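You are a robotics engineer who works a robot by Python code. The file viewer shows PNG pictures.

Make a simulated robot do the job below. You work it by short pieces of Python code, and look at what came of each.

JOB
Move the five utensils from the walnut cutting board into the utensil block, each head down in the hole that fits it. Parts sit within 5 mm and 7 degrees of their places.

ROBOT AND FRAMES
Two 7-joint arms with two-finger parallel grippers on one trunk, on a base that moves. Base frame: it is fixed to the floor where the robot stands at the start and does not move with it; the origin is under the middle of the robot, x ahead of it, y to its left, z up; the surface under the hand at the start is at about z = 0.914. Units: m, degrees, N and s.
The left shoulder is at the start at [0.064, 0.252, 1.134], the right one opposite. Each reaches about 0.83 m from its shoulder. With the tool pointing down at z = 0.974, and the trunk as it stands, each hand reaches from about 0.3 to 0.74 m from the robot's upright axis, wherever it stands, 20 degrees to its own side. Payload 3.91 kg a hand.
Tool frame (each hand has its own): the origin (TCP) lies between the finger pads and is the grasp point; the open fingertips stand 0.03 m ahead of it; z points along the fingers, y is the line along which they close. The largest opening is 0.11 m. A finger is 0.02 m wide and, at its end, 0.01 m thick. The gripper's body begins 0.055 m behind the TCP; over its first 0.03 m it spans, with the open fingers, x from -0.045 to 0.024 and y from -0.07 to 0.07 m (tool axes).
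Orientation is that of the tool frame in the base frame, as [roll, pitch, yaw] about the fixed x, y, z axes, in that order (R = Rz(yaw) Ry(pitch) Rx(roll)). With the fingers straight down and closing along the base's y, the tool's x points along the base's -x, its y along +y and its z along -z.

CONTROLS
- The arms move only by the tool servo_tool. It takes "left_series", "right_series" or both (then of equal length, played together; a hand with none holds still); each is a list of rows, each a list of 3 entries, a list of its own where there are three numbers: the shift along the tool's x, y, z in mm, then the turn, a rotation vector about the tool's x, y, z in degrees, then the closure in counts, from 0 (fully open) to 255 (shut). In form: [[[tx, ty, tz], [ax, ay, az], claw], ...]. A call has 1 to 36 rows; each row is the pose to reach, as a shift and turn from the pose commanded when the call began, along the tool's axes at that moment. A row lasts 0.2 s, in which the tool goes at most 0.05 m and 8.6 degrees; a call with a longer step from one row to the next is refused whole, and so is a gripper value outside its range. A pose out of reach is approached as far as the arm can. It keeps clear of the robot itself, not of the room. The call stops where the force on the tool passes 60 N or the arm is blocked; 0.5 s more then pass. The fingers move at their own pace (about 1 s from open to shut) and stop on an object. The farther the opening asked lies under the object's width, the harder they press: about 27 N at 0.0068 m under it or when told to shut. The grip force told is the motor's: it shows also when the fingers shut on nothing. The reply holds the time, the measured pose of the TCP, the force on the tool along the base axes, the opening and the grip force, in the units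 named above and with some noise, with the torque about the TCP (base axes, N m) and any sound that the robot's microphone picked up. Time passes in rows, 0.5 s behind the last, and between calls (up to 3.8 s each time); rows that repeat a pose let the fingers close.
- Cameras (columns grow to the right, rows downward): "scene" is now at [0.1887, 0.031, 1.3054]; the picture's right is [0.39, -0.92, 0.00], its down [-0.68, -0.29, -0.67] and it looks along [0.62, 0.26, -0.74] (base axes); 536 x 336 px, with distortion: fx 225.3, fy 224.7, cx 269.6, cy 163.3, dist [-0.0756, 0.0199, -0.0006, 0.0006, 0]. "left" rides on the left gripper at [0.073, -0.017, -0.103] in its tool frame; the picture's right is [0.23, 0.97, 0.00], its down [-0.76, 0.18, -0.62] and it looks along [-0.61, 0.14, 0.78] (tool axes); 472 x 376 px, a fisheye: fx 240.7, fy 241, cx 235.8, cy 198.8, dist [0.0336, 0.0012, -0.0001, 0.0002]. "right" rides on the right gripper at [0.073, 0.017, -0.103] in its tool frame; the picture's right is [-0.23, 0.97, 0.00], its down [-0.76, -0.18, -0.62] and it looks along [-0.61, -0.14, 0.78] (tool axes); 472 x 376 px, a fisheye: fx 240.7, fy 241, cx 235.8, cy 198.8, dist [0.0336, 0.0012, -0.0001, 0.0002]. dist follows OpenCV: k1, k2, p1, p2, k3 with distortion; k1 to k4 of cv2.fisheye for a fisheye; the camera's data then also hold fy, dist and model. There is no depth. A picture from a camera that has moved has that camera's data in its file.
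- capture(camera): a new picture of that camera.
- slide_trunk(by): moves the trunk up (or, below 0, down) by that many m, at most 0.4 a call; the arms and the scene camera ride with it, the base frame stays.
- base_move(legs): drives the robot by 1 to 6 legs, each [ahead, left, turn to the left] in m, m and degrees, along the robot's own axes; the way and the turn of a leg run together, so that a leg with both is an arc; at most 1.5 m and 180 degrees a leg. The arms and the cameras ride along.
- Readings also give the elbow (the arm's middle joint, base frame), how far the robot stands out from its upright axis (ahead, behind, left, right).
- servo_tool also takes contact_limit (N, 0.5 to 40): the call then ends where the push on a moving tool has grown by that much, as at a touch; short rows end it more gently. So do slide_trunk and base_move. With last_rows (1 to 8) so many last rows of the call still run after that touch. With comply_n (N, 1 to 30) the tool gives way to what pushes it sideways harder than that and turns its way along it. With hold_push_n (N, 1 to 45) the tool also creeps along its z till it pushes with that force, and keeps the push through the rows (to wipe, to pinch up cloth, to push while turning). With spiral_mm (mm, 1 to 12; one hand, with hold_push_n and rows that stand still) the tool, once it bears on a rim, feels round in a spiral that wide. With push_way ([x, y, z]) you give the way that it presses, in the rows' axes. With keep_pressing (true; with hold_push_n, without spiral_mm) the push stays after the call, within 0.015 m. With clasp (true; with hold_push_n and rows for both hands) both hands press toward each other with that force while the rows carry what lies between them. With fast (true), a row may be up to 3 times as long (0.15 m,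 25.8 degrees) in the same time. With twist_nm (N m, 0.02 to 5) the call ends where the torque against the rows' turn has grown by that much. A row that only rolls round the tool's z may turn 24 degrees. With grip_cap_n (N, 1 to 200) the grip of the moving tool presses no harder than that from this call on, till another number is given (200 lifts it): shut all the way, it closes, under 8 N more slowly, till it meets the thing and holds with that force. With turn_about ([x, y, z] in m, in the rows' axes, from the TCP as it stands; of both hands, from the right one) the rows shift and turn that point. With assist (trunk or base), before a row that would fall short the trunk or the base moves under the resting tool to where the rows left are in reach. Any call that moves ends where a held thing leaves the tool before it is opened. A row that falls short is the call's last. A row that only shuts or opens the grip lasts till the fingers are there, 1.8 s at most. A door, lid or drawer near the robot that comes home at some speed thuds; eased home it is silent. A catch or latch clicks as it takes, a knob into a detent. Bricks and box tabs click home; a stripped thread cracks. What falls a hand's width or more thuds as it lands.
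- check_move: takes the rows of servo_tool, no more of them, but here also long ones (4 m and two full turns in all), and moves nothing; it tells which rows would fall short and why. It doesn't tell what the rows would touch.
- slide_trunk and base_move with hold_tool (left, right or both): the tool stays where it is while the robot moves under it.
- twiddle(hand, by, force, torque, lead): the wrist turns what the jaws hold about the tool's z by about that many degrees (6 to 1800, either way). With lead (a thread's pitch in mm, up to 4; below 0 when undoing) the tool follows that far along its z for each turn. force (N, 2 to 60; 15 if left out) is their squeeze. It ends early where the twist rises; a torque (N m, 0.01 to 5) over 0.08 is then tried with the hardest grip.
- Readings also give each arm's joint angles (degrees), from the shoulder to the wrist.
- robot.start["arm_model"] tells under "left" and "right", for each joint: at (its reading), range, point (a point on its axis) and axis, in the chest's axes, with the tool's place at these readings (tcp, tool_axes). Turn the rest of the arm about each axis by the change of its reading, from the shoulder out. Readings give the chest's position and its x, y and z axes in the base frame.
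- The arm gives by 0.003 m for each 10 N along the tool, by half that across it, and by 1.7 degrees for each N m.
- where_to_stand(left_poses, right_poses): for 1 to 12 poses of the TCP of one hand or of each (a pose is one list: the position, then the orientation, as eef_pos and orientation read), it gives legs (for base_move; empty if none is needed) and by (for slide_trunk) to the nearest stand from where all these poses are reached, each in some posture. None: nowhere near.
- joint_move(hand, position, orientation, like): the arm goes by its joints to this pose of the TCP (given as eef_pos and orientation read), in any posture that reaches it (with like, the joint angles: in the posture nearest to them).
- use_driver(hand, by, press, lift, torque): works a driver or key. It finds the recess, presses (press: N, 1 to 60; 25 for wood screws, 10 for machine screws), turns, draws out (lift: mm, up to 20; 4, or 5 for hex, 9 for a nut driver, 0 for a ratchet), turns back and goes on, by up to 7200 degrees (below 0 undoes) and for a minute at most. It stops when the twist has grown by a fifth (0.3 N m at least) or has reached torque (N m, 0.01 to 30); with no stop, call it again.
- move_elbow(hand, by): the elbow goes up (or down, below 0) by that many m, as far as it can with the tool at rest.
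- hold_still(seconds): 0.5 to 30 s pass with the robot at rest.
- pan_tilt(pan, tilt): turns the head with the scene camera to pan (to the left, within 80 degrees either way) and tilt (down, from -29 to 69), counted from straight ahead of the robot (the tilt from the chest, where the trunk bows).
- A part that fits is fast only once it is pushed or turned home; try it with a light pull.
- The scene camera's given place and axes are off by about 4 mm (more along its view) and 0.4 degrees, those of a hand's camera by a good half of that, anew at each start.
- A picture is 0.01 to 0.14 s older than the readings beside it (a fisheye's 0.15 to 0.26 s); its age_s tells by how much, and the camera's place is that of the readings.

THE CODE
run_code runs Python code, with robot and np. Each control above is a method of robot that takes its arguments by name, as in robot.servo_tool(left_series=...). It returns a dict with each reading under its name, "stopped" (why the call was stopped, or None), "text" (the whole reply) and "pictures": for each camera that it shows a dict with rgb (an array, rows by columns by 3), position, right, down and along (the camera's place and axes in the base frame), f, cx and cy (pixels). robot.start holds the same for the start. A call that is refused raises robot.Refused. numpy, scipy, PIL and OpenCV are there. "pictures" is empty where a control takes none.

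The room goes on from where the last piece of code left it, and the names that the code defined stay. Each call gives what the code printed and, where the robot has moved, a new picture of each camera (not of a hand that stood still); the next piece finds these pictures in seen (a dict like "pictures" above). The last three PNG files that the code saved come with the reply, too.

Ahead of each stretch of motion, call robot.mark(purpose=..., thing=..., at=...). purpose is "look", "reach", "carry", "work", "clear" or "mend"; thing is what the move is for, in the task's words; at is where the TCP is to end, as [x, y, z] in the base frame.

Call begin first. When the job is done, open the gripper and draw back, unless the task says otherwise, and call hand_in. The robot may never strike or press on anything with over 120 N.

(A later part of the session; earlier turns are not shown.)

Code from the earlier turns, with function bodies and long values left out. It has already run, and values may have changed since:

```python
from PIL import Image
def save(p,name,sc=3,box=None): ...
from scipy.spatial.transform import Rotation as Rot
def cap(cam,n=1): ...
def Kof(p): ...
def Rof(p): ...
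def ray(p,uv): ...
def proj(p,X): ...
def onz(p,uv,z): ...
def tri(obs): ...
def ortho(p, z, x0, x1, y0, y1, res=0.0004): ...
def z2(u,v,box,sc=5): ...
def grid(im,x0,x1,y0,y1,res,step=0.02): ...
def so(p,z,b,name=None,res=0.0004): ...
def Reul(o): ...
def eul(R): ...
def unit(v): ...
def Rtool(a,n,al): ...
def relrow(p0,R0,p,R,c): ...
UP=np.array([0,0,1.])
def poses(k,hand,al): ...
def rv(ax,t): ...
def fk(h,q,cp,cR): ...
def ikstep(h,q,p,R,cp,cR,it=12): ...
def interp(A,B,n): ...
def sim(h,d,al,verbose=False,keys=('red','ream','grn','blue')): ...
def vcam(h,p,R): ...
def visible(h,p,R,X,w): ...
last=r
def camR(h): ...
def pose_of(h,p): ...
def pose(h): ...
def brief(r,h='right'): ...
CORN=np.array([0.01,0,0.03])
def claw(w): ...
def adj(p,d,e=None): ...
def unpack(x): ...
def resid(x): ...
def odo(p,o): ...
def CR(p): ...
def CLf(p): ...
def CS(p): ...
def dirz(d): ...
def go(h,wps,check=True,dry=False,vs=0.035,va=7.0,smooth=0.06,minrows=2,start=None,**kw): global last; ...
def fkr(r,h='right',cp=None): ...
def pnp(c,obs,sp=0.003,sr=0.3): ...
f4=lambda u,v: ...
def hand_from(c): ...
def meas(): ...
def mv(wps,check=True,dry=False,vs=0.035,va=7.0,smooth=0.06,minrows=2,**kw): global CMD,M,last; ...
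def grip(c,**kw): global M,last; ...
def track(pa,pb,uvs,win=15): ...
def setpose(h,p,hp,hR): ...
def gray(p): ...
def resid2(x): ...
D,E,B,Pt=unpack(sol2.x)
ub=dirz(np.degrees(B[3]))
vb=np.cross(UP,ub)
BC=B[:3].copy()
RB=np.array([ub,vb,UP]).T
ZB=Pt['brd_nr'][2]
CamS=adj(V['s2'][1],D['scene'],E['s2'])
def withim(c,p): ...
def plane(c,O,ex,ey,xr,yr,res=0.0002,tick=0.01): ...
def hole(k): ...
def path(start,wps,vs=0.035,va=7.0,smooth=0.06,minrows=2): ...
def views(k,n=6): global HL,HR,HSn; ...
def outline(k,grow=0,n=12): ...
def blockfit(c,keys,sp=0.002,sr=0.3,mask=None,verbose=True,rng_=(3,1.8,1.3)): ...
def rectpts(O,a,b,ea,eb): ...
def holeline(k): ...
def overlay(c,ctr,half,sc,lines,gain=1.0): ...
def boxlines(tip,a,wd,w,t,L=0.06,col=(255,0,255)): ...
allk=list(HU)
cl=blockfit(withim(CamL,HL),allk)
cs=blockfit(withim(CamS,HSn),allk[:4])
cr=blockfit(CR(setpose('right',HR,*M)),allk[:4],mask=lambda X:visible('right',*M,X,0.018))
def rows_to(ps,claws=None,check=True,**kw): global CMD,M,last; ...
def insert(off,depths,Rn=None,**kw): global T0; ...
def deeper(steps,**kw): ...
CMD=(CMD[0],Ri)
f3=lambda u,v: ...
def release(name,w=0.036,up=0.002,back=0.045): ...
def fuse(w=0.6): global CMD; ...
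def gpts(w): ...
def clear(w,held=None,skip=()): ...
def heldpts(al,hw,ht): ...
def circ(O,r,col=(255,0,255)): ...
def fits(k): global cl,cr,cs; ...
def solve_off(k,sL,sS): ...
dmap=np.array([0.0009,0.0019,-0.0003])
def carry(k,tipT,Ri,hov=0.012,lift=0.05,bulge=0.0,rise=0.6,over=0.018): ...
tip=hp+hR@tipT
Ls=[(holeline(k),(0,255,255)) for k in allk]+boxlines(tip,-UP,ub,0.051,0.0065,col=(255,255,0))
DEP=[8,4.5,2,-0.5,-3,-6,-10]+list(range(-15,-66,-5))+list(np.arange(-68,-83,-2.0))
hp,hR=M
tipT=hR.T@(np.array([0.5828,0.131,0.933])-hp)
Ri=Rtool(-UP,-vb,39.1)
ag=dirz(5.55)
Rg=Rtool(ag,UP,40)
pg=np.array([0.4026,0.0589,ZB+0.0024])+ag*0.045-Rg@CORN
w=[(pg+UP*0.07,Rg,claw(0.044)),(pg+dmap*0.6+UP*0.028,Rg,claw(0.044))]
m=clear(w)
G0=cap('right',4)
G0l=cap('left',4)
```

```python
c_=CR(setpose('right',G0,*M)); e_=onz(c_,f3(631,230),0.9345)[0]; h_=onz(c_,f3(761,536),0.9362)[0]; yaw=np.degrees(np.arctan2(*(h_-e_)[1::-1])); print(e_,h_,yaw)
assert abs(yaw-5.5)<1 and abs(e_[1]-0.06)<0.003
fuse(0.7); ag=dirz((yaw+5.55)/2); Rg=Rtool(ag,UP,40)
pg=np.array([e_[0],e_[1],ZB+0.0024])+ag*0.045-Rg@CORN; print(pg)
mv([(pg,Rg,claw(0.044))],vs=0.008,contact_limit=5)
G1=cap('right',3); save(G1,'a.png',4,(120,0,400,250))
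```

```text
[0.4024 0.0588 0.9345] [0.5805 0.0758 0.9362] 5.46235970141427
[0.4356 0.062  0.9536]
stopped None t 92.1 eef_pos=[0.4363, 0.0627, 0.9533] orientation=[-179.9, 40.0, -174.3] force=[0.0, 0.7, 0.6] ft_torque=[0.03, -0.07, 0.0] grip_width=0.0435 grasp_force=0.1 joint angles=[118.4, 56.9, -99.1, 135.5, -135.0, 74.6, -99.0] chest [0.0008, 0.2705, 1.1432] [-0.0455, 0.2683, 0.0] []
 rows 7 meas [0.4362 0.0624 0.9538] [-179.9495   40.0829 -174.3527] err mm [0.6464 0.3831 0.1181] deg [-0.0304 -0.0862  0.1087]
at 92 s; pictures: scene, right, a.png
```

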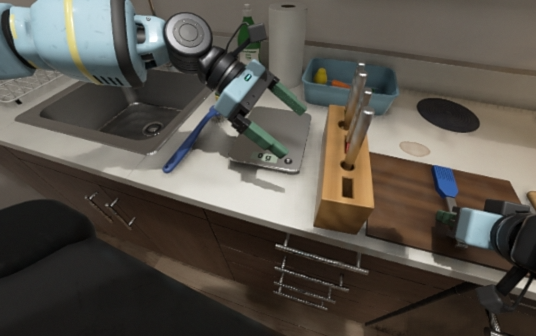

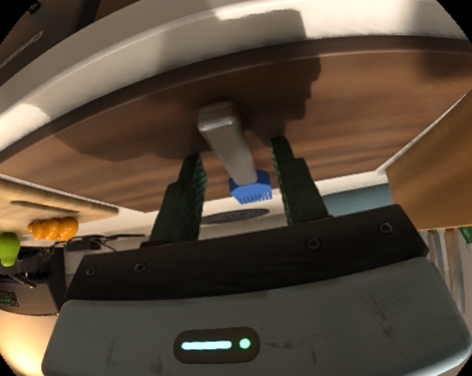

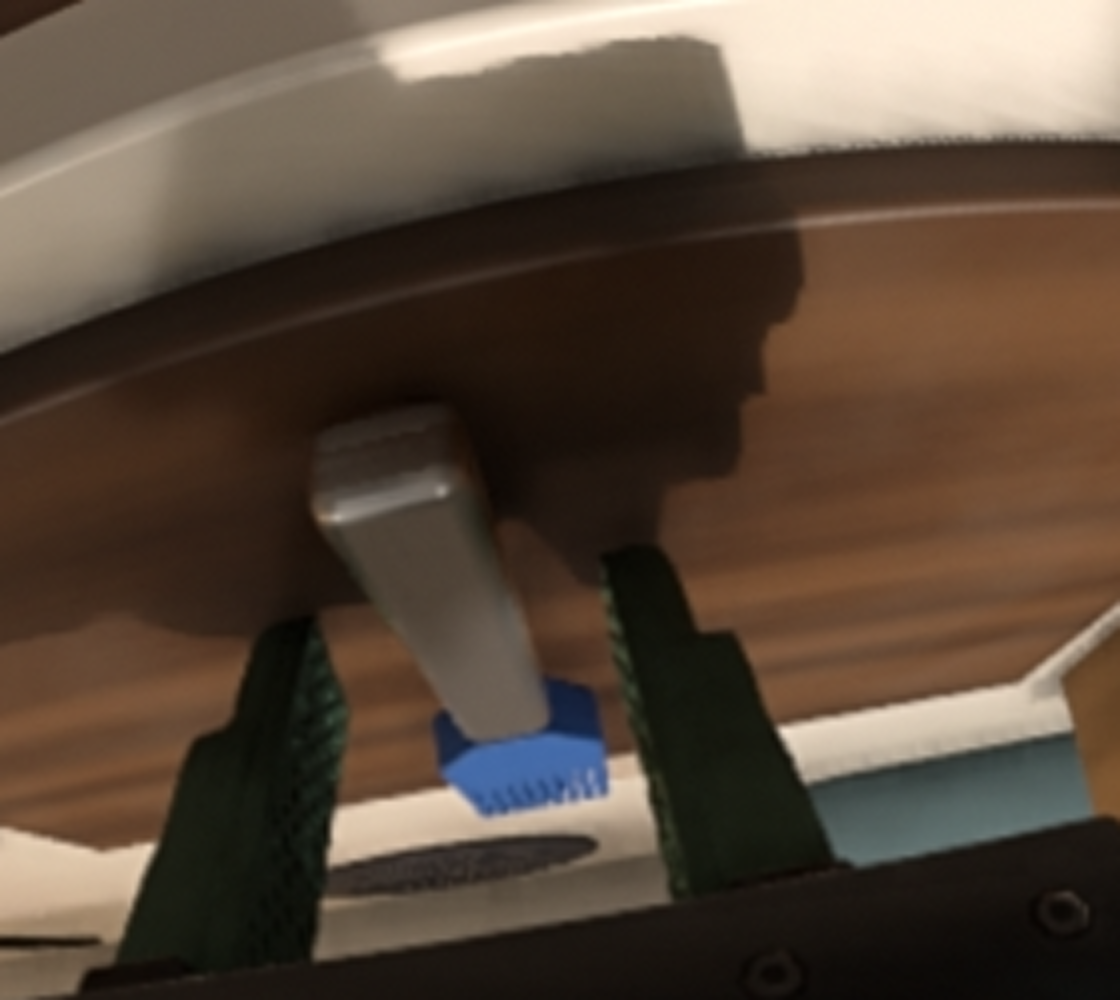

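```python
grip(255); fuse(0.6); G2=cap('right',3)
hp,hR=CMD
tipT=hR.T@(np.array([0.5873,0.0768,0.9292])-hp); print(tipT); tipT[1]=0.0003
OFF=RB@np.array([-0.0012,0.0034,0])
Ri=Rtool(-UP,-vb,39.8); w=carry('blue',tipT,Ri,0.012,0.05,0.0,0.55)
m=clear(w,heldpts(39.8,0.019,0.008))
assert m['hon']>0.012 and 0.012<last['right_grip_width']<0.02
robot.mark(purpose='carry',thing='blue brush',at=list(map(float,w[-1][0]-UP*0.086)))
mv(w,va=7.5)
views('blue'); fits('blue')
tip=M[0]+M[1]@tipT-OFF-UP*0.001
Ls=[(holeline(k),(0,255,255)) for k in allk]+boxlines(tip,-UP,ub,0.038,0.014,col=(255,255,0))
Image.fromarray(np.hstack([overlay(cl,tip+UP*0.015,(42,50),8,Ls,1.3),overlay(cs,tip+UP*0.015,(18,25),16,Ls,1.3),overlay(cr,tip,(18,50),8,Ls)])).save('a.png')
```

```text
stopped None t 92.9 eef_pos=[0.4363, 0.0631, 0.9535] orientation=[-179.8, 39.7, -174.3] force=[-0.6, 0.1, 1.0] ft_torque=[0.0, -0.03, 0.0] grip_width=0.0173 grasp_force=27.0 joint angles=[118.6, 56.7, -99.1, 135.3, -134.3, 74.8, -99.2] chest [0.0009, 0.2705, 1.1432] [-0.0455, 0.2683, 0.0] []
[-0.1013 -0.0007  0.1164]
clearance mm {'grn': np.float64(147.9), 'ream': np.float64(110.1), 'red': np.float64(58.9), 'hon': np.float64(9.1), 'block': np.float64(12.0), 'z': np.float64(2.8)}
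Traceback (most recent call last):
  File "code49", line 8, in <module>
    assert m['hon']>0.012 and 0.012<last['right_grip_width']<0.02
           ^^^^^^^^^^^^^^^^^^^^^^^^^^^^^^^^^^^^^^^^^^^^^^^^^^^^^^
AssertionError
at 93 s; pictures: scene, right
```

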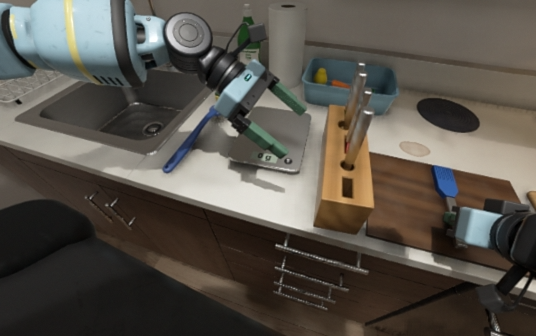

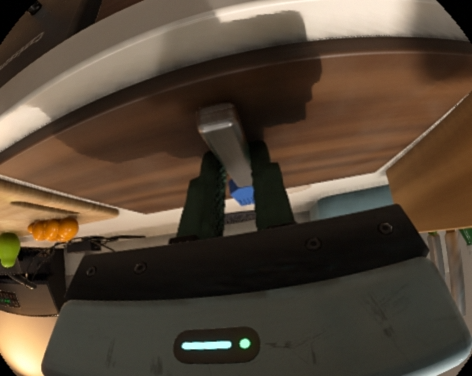

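```python
p0,R0=CMD; t0=p0+R0@tipT; t1=hole('blue')+OFF+UP*0.012; A=(p0+UP*0.05,R0); w=[(*A,255)]
Bq=(t1+UP*0.018-vb*0.025-Ri@tipT,Ri)
for s,(p,R) in zip(np.arange(1,7)/6,interp(A,Bq,6)):
    p=p.copy(); p[2]=(t0[2]+0.05)+(t1[2]+0.018-t0[2]-0.05)*min(1,s/0.6)-(R@tipT)[2]; w.append((p,R,255))
w.append((t1-Ri@tipT,Ri,255))
m=clear(w,heldpts(39.8,0.019,0.008)); assert m['hon']>0.014
robot.mark(purpose='carry',thing='blue brush',at=list(map(float,w[-1][0]-UP*0.086)))
mv(w,va=7.5)
views('blue'); fits('blue')
tip=M[0]+M[1]@tipT-OFF-UP*0.001; print(RB.T@(tip-hole('blue'))*1000)
Ls=[(holeline(k),(0,255,255)) for k in allk]+boxlines(tip,-UP,ub,0.038,0.014,col=(255,255,0))
Image.fromarray(np.hstack([overlay(cl,tip+UP*0.015,(42,50),8,Ls,1.3),overlay(cs,tip+UP*0.015,(18,25),16,Ls,1.3),overlay(cr,tip,(18,50),8,Ls)])).save('a.png')
```

```text
clearance mm {'grn': np.float64(156.9), 'ream': np.float64(119.5), 'red': np.float64(68.6), 'hon': np.float64(18.2), 'block': np.float64(12.0), 'z': np.float64(2.8)}
stopped None t 97.4 eef_pos=[0.3928, 0.2528, 1.1702] orientation=[179.4, -50.0, 100.9] force=[-0.2, 0.3, 0.0] ft_torque=[-0.02, -0.01, -0.01] grip_width=0.0173 grasp_force=27.4 joint angles=[128.4, 37.1, -77.1, 104.8, -50.8, 62.7, -32.2] chest [-0.0, 0.2711, 1.1436] [-0.0455, 0.2683, 0.0] []
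 rows 21 meas [0.3926 0.2532 1.17  ] [179.4067 -50.0186 100.8685] err mm [-0.2467  1.4118 -0.5145] deg [-0.1089 -0.4072  0.2458]
crop origin 255 21 scale 8
crop origin 327 151 scale 16
blockfit mm [ 0.1234 -0.0668 -0.1755] deg [ 0.0043 -0.0095  0.0143] n 36 rms 0.14
blockfit mm [ 0.0163 -0.1316 -0.0428] deg [-0.0152  0.0065 -0.0147] n 36 rms 0.29
no right fit
by readings [-0.2836  4.3604 11.4145]
sL=-u+0.57v  sS=-v-0.32u [-0.0936 -0.1628 -0.1702] [ 0.2342 -0.0743 -0.2913]
[ 0.9164  0.9604 10.4145]
at 97 s; pictures: scene, right, c.png, b.png, a.png
```

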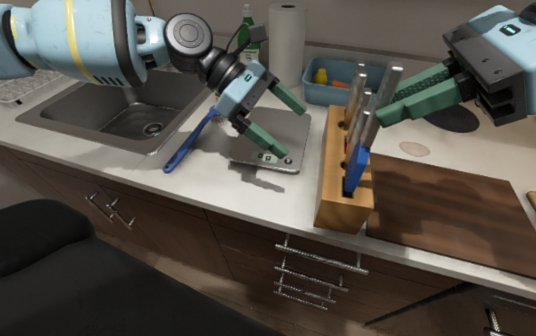

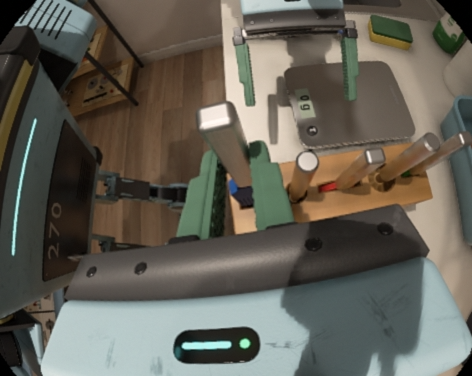

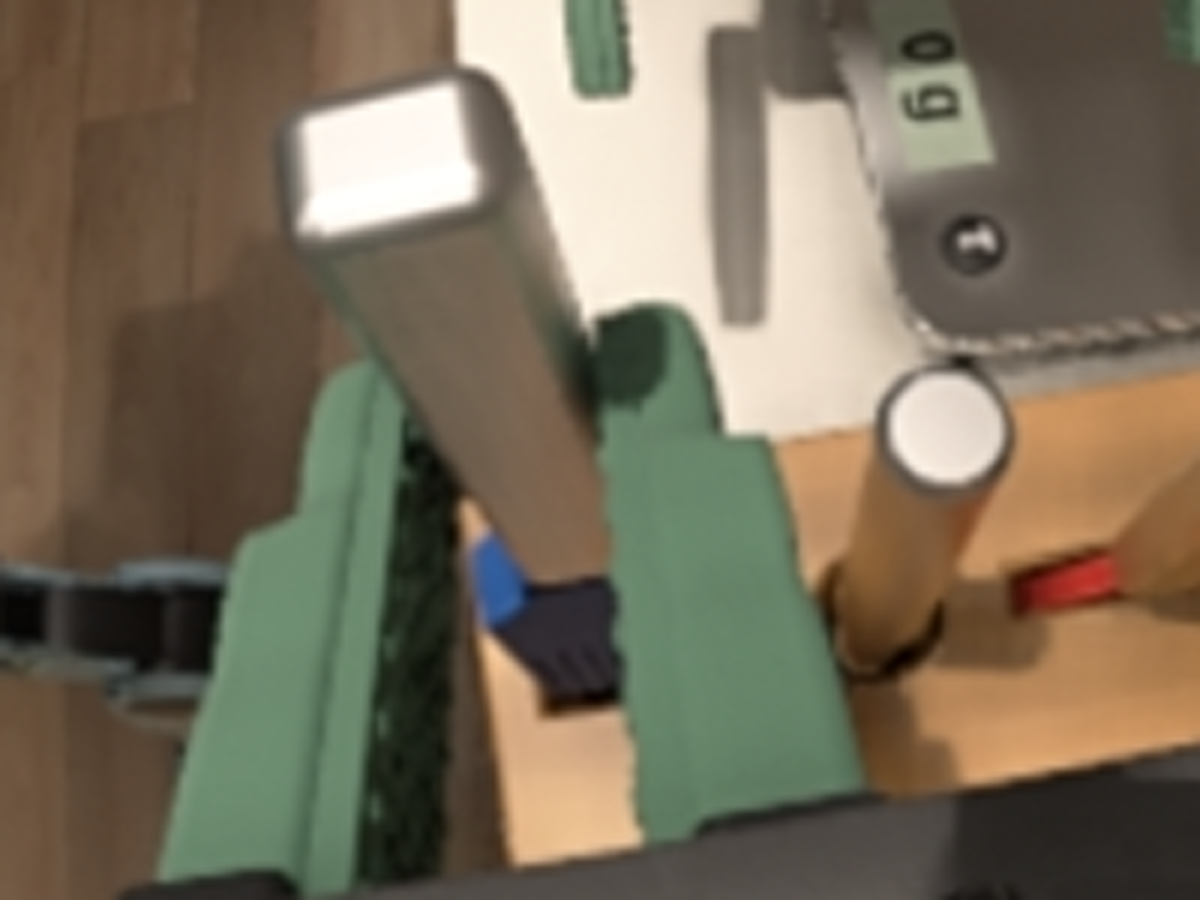

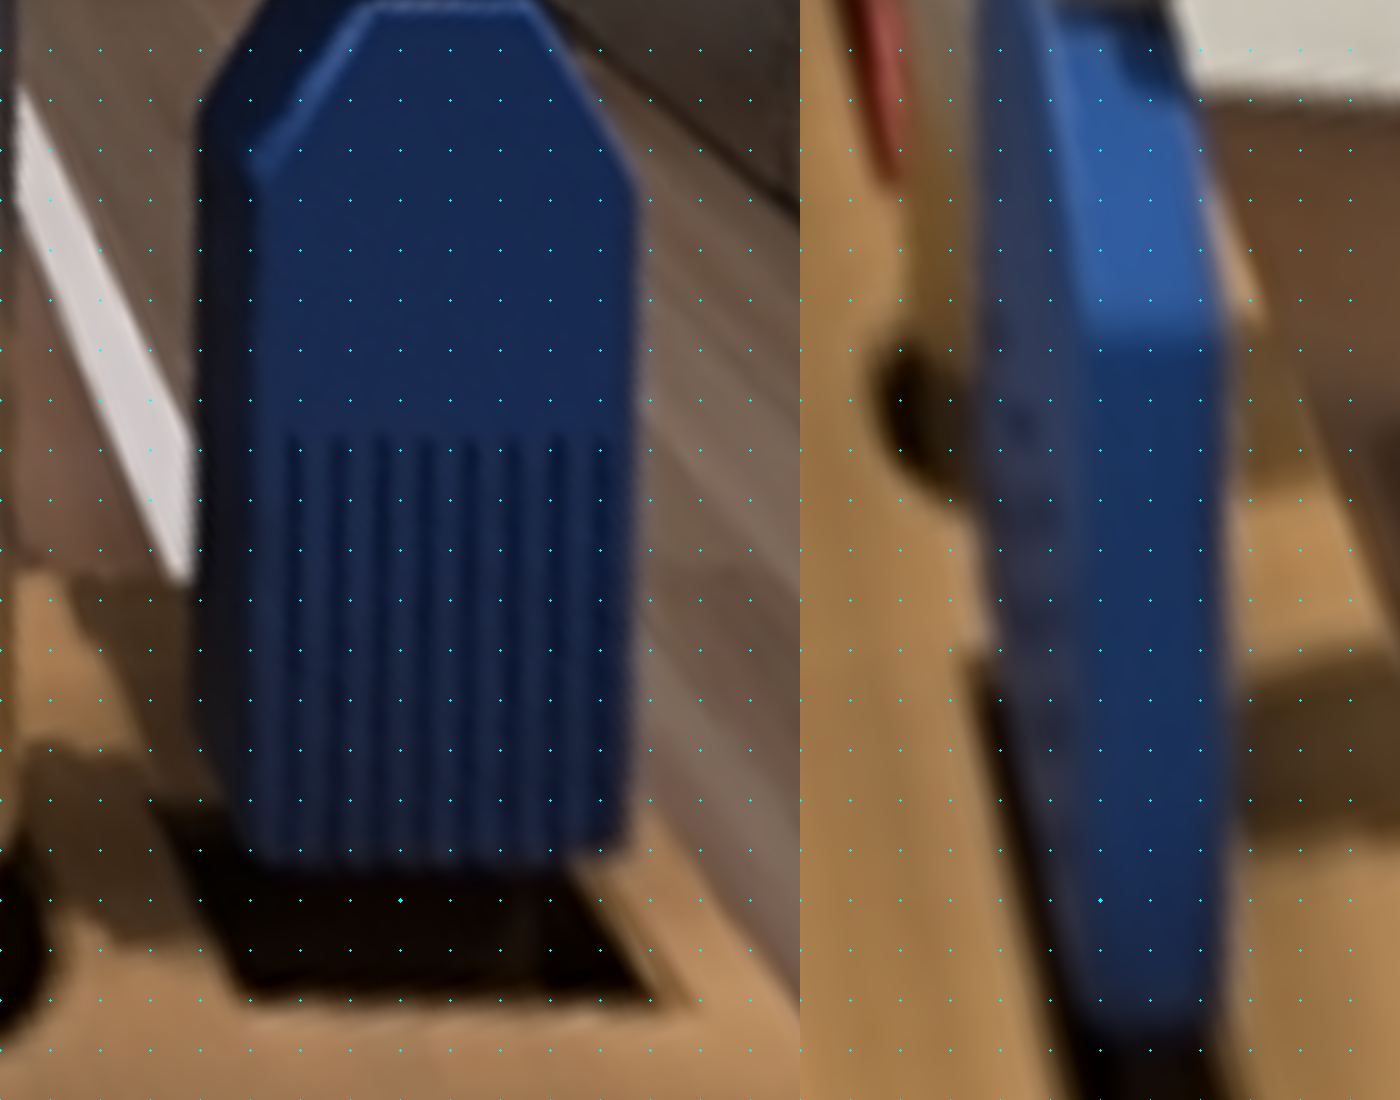

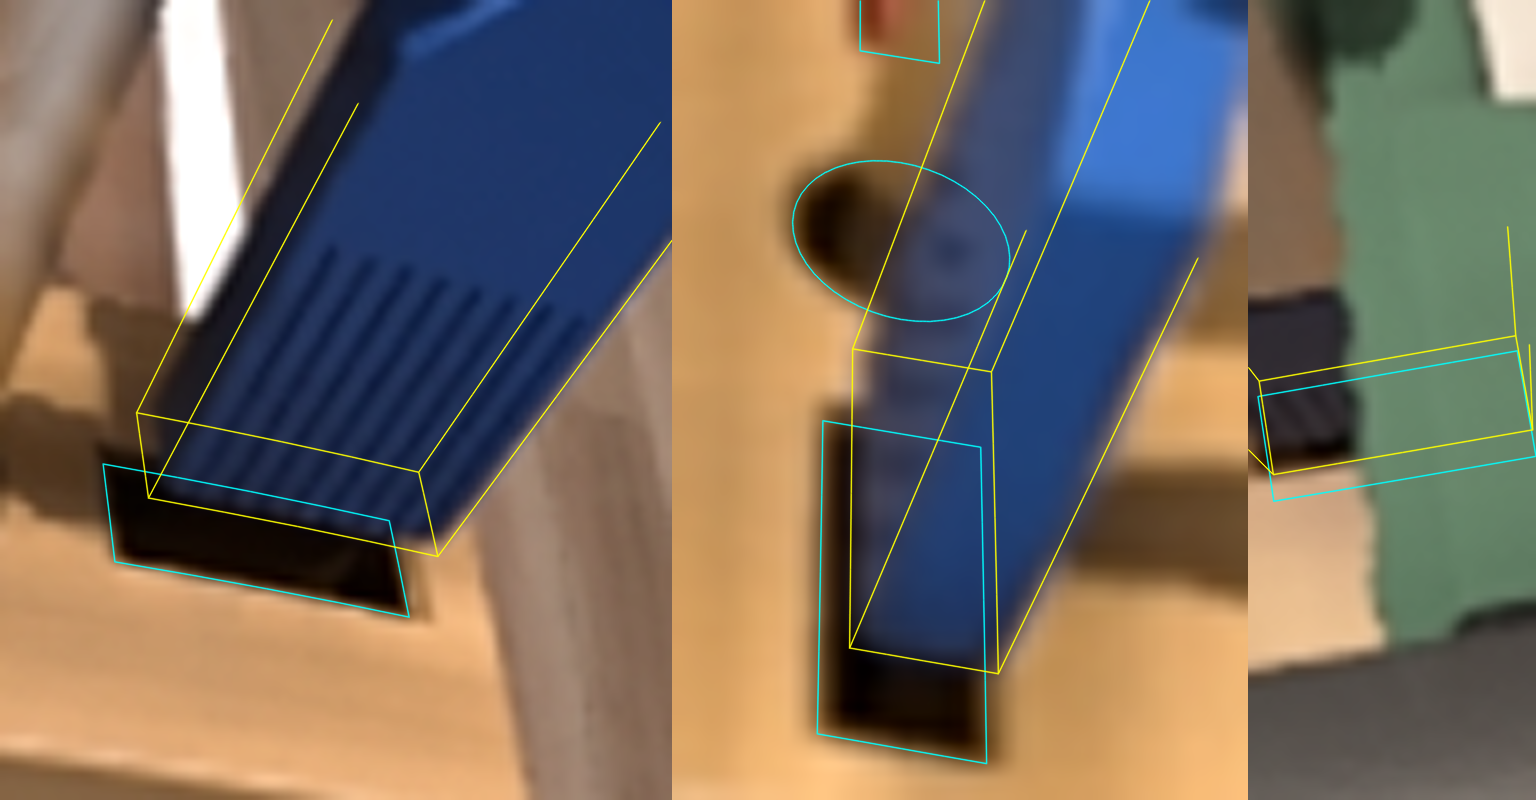

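```python
Rn=Rot.from_rotvec(np.radians(0.5)*vb-np.radians(0.2)*UP).as_matrix()@CMD[1]
insert((-0.5,0.2,11),DEP,Rn=Rn,contact_limit=5)
views('blue',3)
```

```text
stopped stopped in row 24 (right hand): the force on the tool changed by as much as was asked; the commanded pose now lies on the row's line, as far along as the tool got t 102.8 eef_pos=[0.3941, 0.2511, 1.085] orientation=[-179.6, -50.4, 99.7] force=[0.2, 1.1, -0.1] ft_torque=[0.03, -0.03, -0.02] grip_width=0.0173 grasp_force=27.1 joint angles=[120.1, 39.7, -81.8, 109.9, -56.9, 55.4, -35.5] chest [-0.0, 0.2714, 1.1453] [-0.0455, 0.2683, 0.0] []
 rows 26 meas [0.3944 0.2514 1.0857] [-179.5929  -50.4561   99.6152] err mm [-0.281  -0.5682  8.1638] F block [ 0.391   1.0474 -0.1   ]
tip [  0.2828   0.173  -73.7271]
crop origin 255 21 scale 8
crop origin 327 151 scale 16
at 103 s; pictures: scene, right, a.png, b.png, c.png
```

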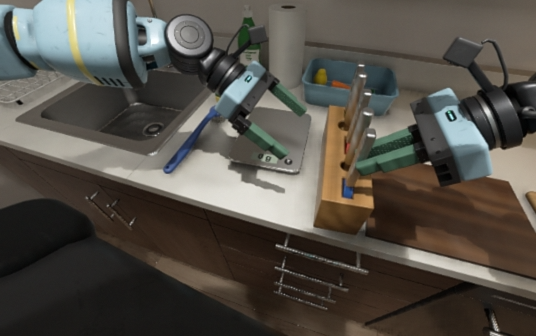

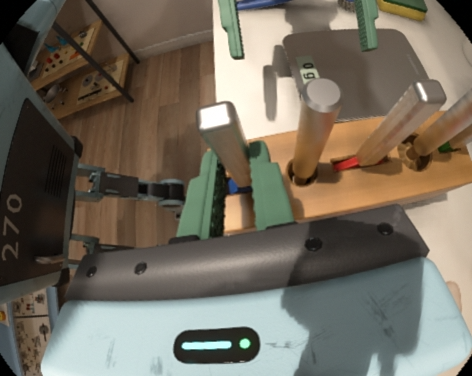

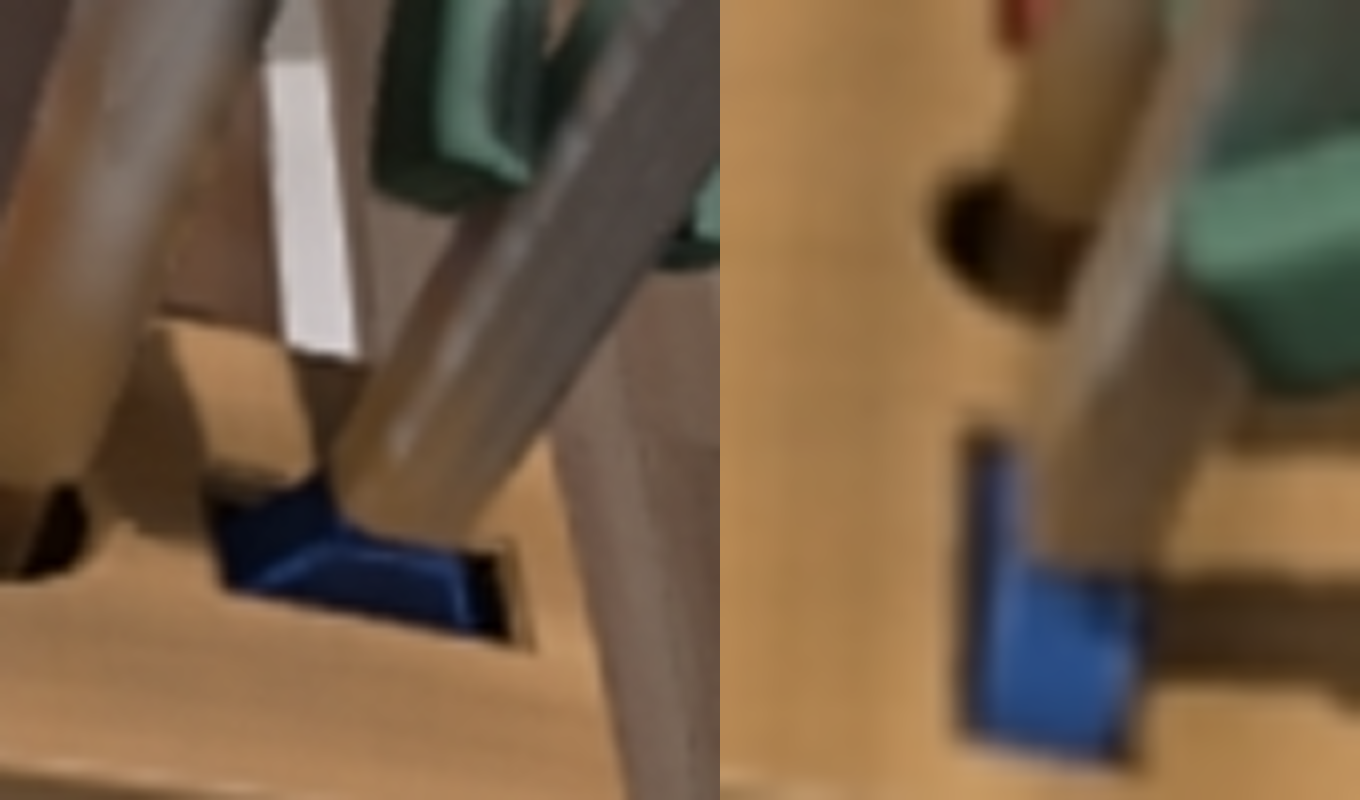

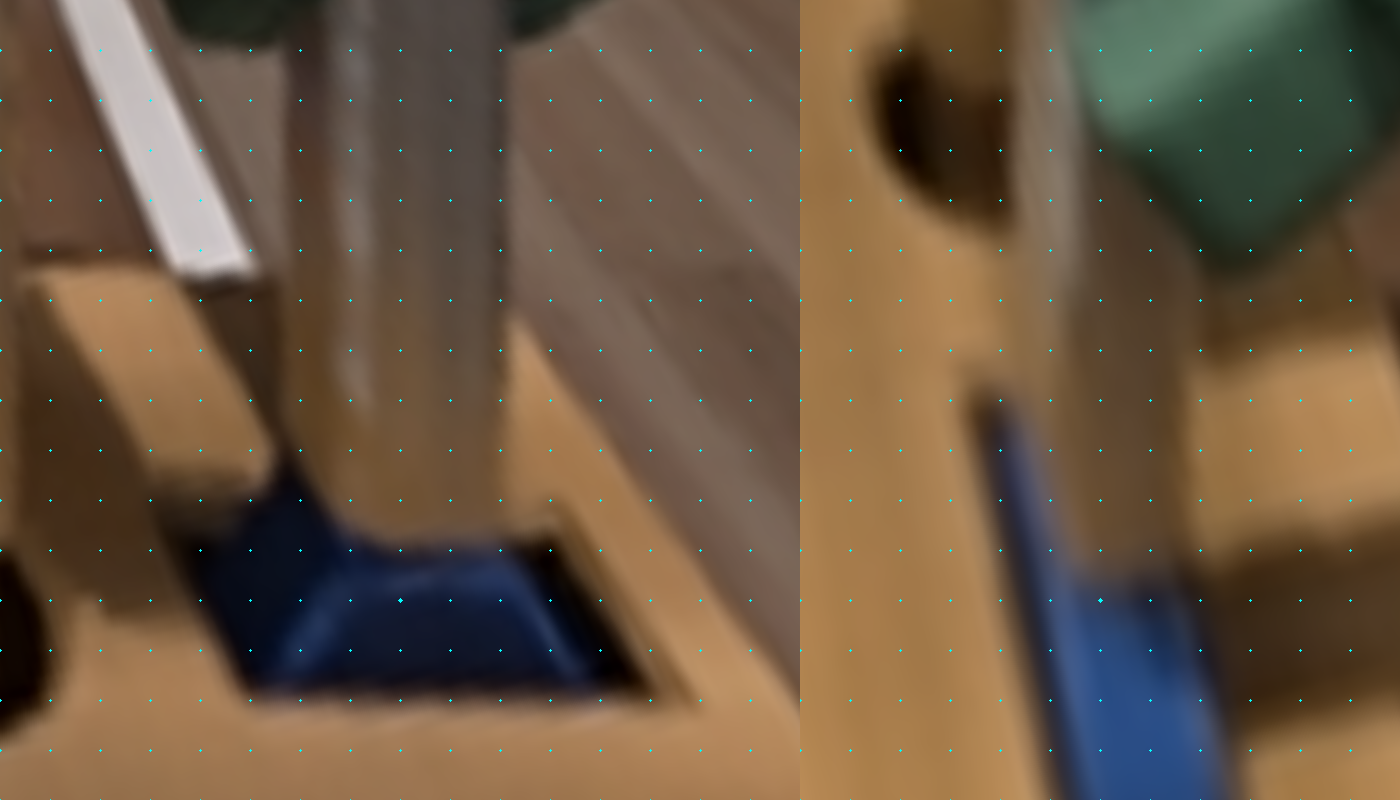

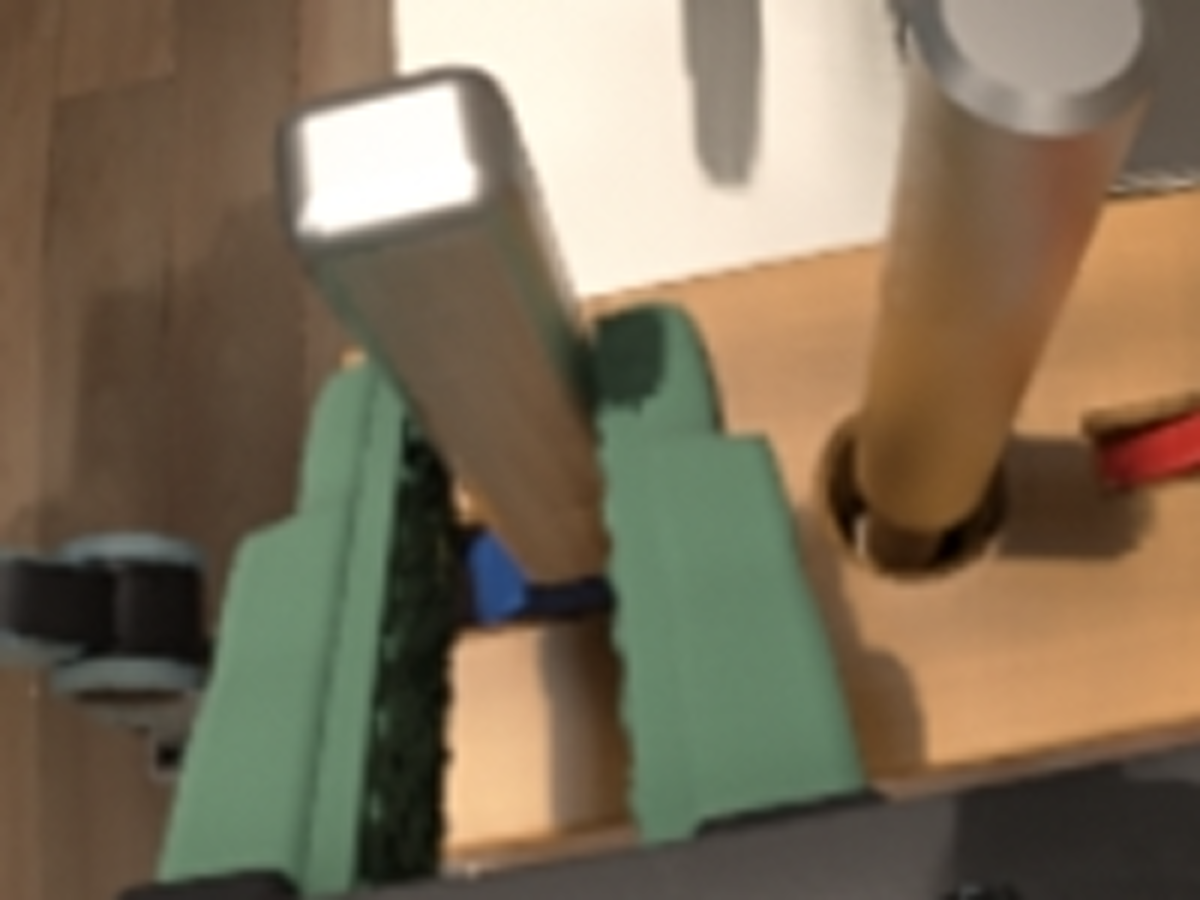

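```python
p,R=CMD; d=unit(-R[:,2]-vb*0.6)
robot.mark(purpose='clear',thing='blue brush',at=list(map(float,p+d*0.14)))
ds=[0,0,0.003,0.014,0.035,0.062,0.09,0.116,0.133,0.139,0.14]; cs_=[claw(0.033)]*6+[130,70,20,0,0]
rr=[relrow(p,R,p+d*s,R,c) for s,c in zip(ds,cs_)]
ll=[[[0,0,-60*s/0.14],[0,0,0],0] for s in ds]
t=robot.check_move(right_series=rr,left_series=ll)['text']; print(t); assert t.startswith('every')
last=robot.servo_tool(right_series=rr,left_series=ll); brief(last); brief(last,'left'); M=meas()
F={c:cap(c,6) for c in ['scene','left','right']}
save(F['scene'],'a.png',4,(270,40,536,280))
fl=adj(F['left'],D['left']); fr=CR(setpose('right',F['right'],M[0]-OFF,M[1]))
Image.fromarray(np.vstack([plane(c,BC,ub,UP,(-0.14,0.14),(-0.02,0.13),0.00025,0.01) for c in (fl,fr)])).save('b.png')
Image.fromarray(np.hstack([plane(withim(CamS,F['scene']),hole(k),-vb,UP,(-0.025,0.025),(-0.02,0.13),0.0002,0.01) for k in allk])).save('c.png')
```

```text
every row is in reach
stopped None t 105.7 eef_pos=[0.4174, 0.1271, 1.1453] orientation=[-179.5, -50.3, 99.9] force=[-0.5, -0.1, -0.1] ft_torque=[0.0, 0.0, -0.02] grip_width=0.1098 grasp_force=0.0 joint angles=[122.4, 52.6, -74.7, 102.8, -45.2, 73.6, -47.3] chest [-0.0, 0.2714, 1.1452] [-0.0455, 0.2683, 0.0] []
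stopped None t 105.7 eef_pos=[0.4407, 0.457, 1.0953] orientation=[-177.8, -54.9, -89.0] force=[0.6, 0.3, 0.2] ft_torque=[0.01, 0.02, 0.04] grip_width=0.1099 grasp_force=0.1 joint angles=[-33.8, 119.4, 64.5, 107.3, 149.8, -51.0, 116.7] chest [-0.0, 0.2714, 1.1452] [-0.0455, 0.2683, 0.0] []
at 106 s; pictures: scene, right, left, a.png, b.png, c.png
```

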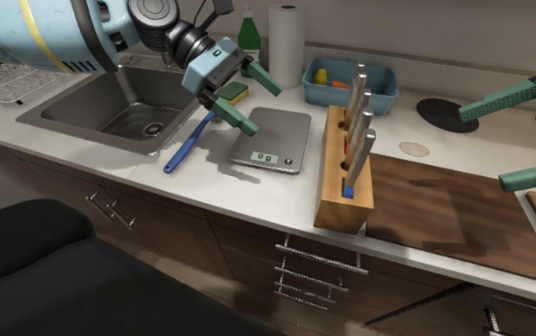

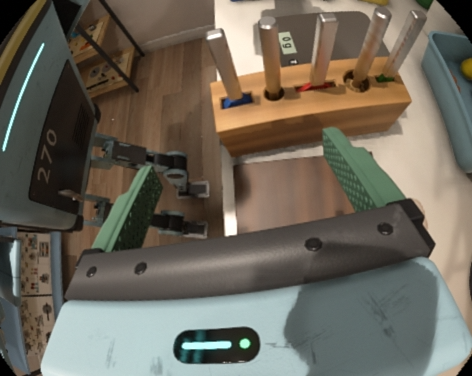

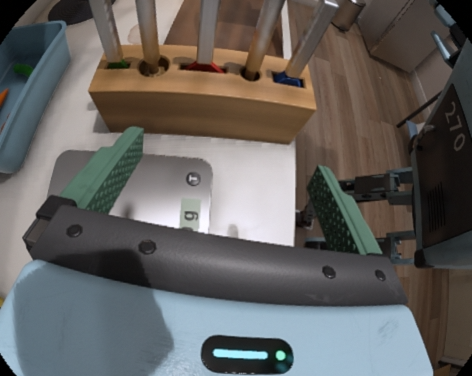

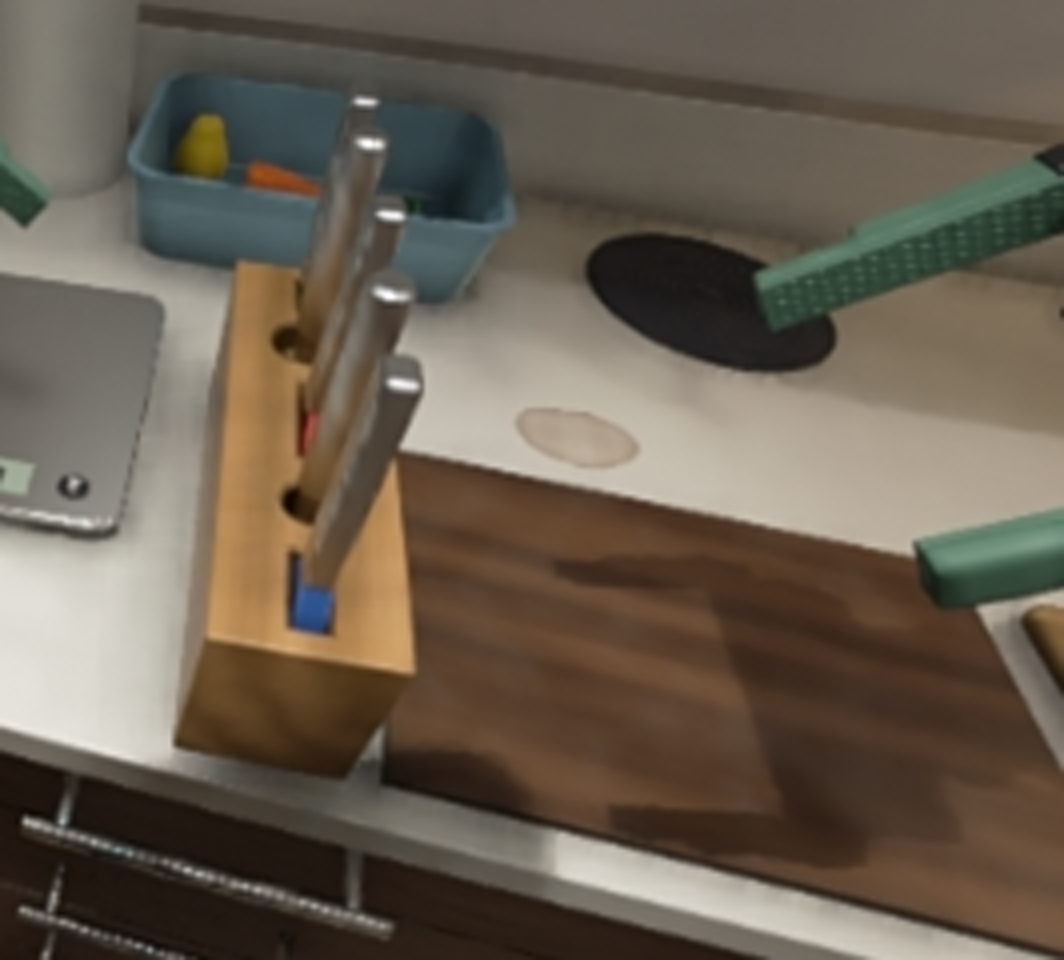

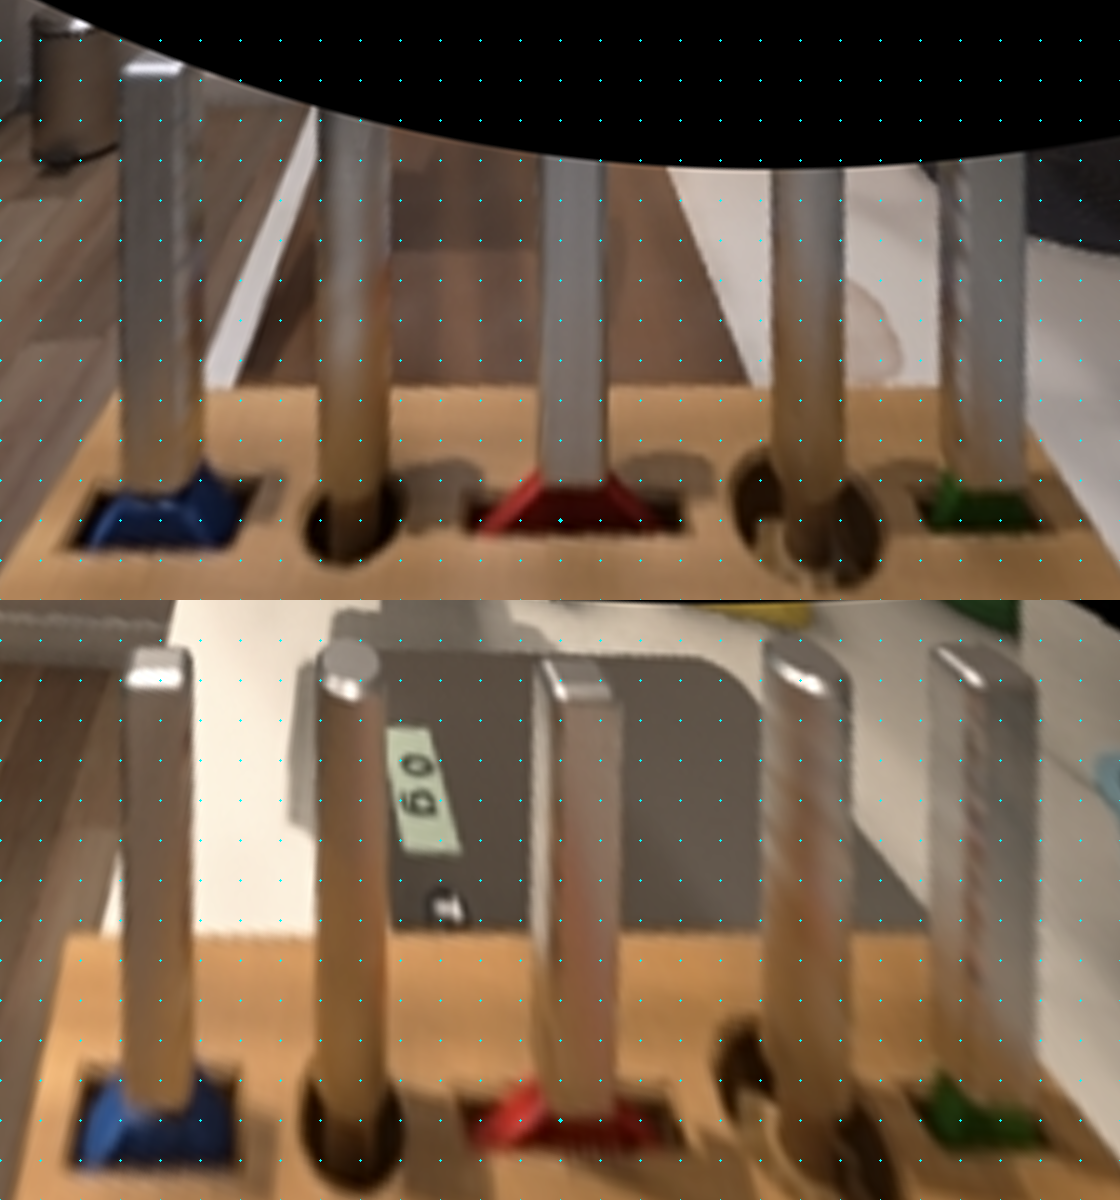

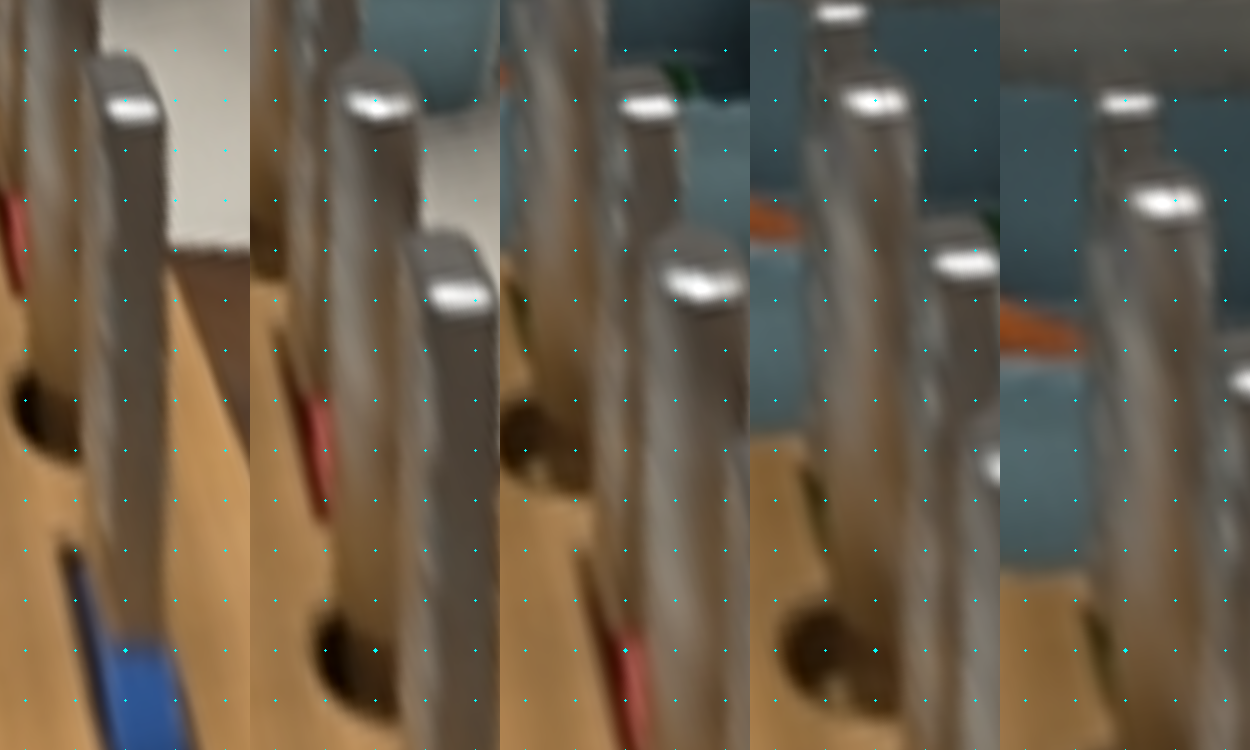

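Request:
hand_in()

```text
Handed in.
```

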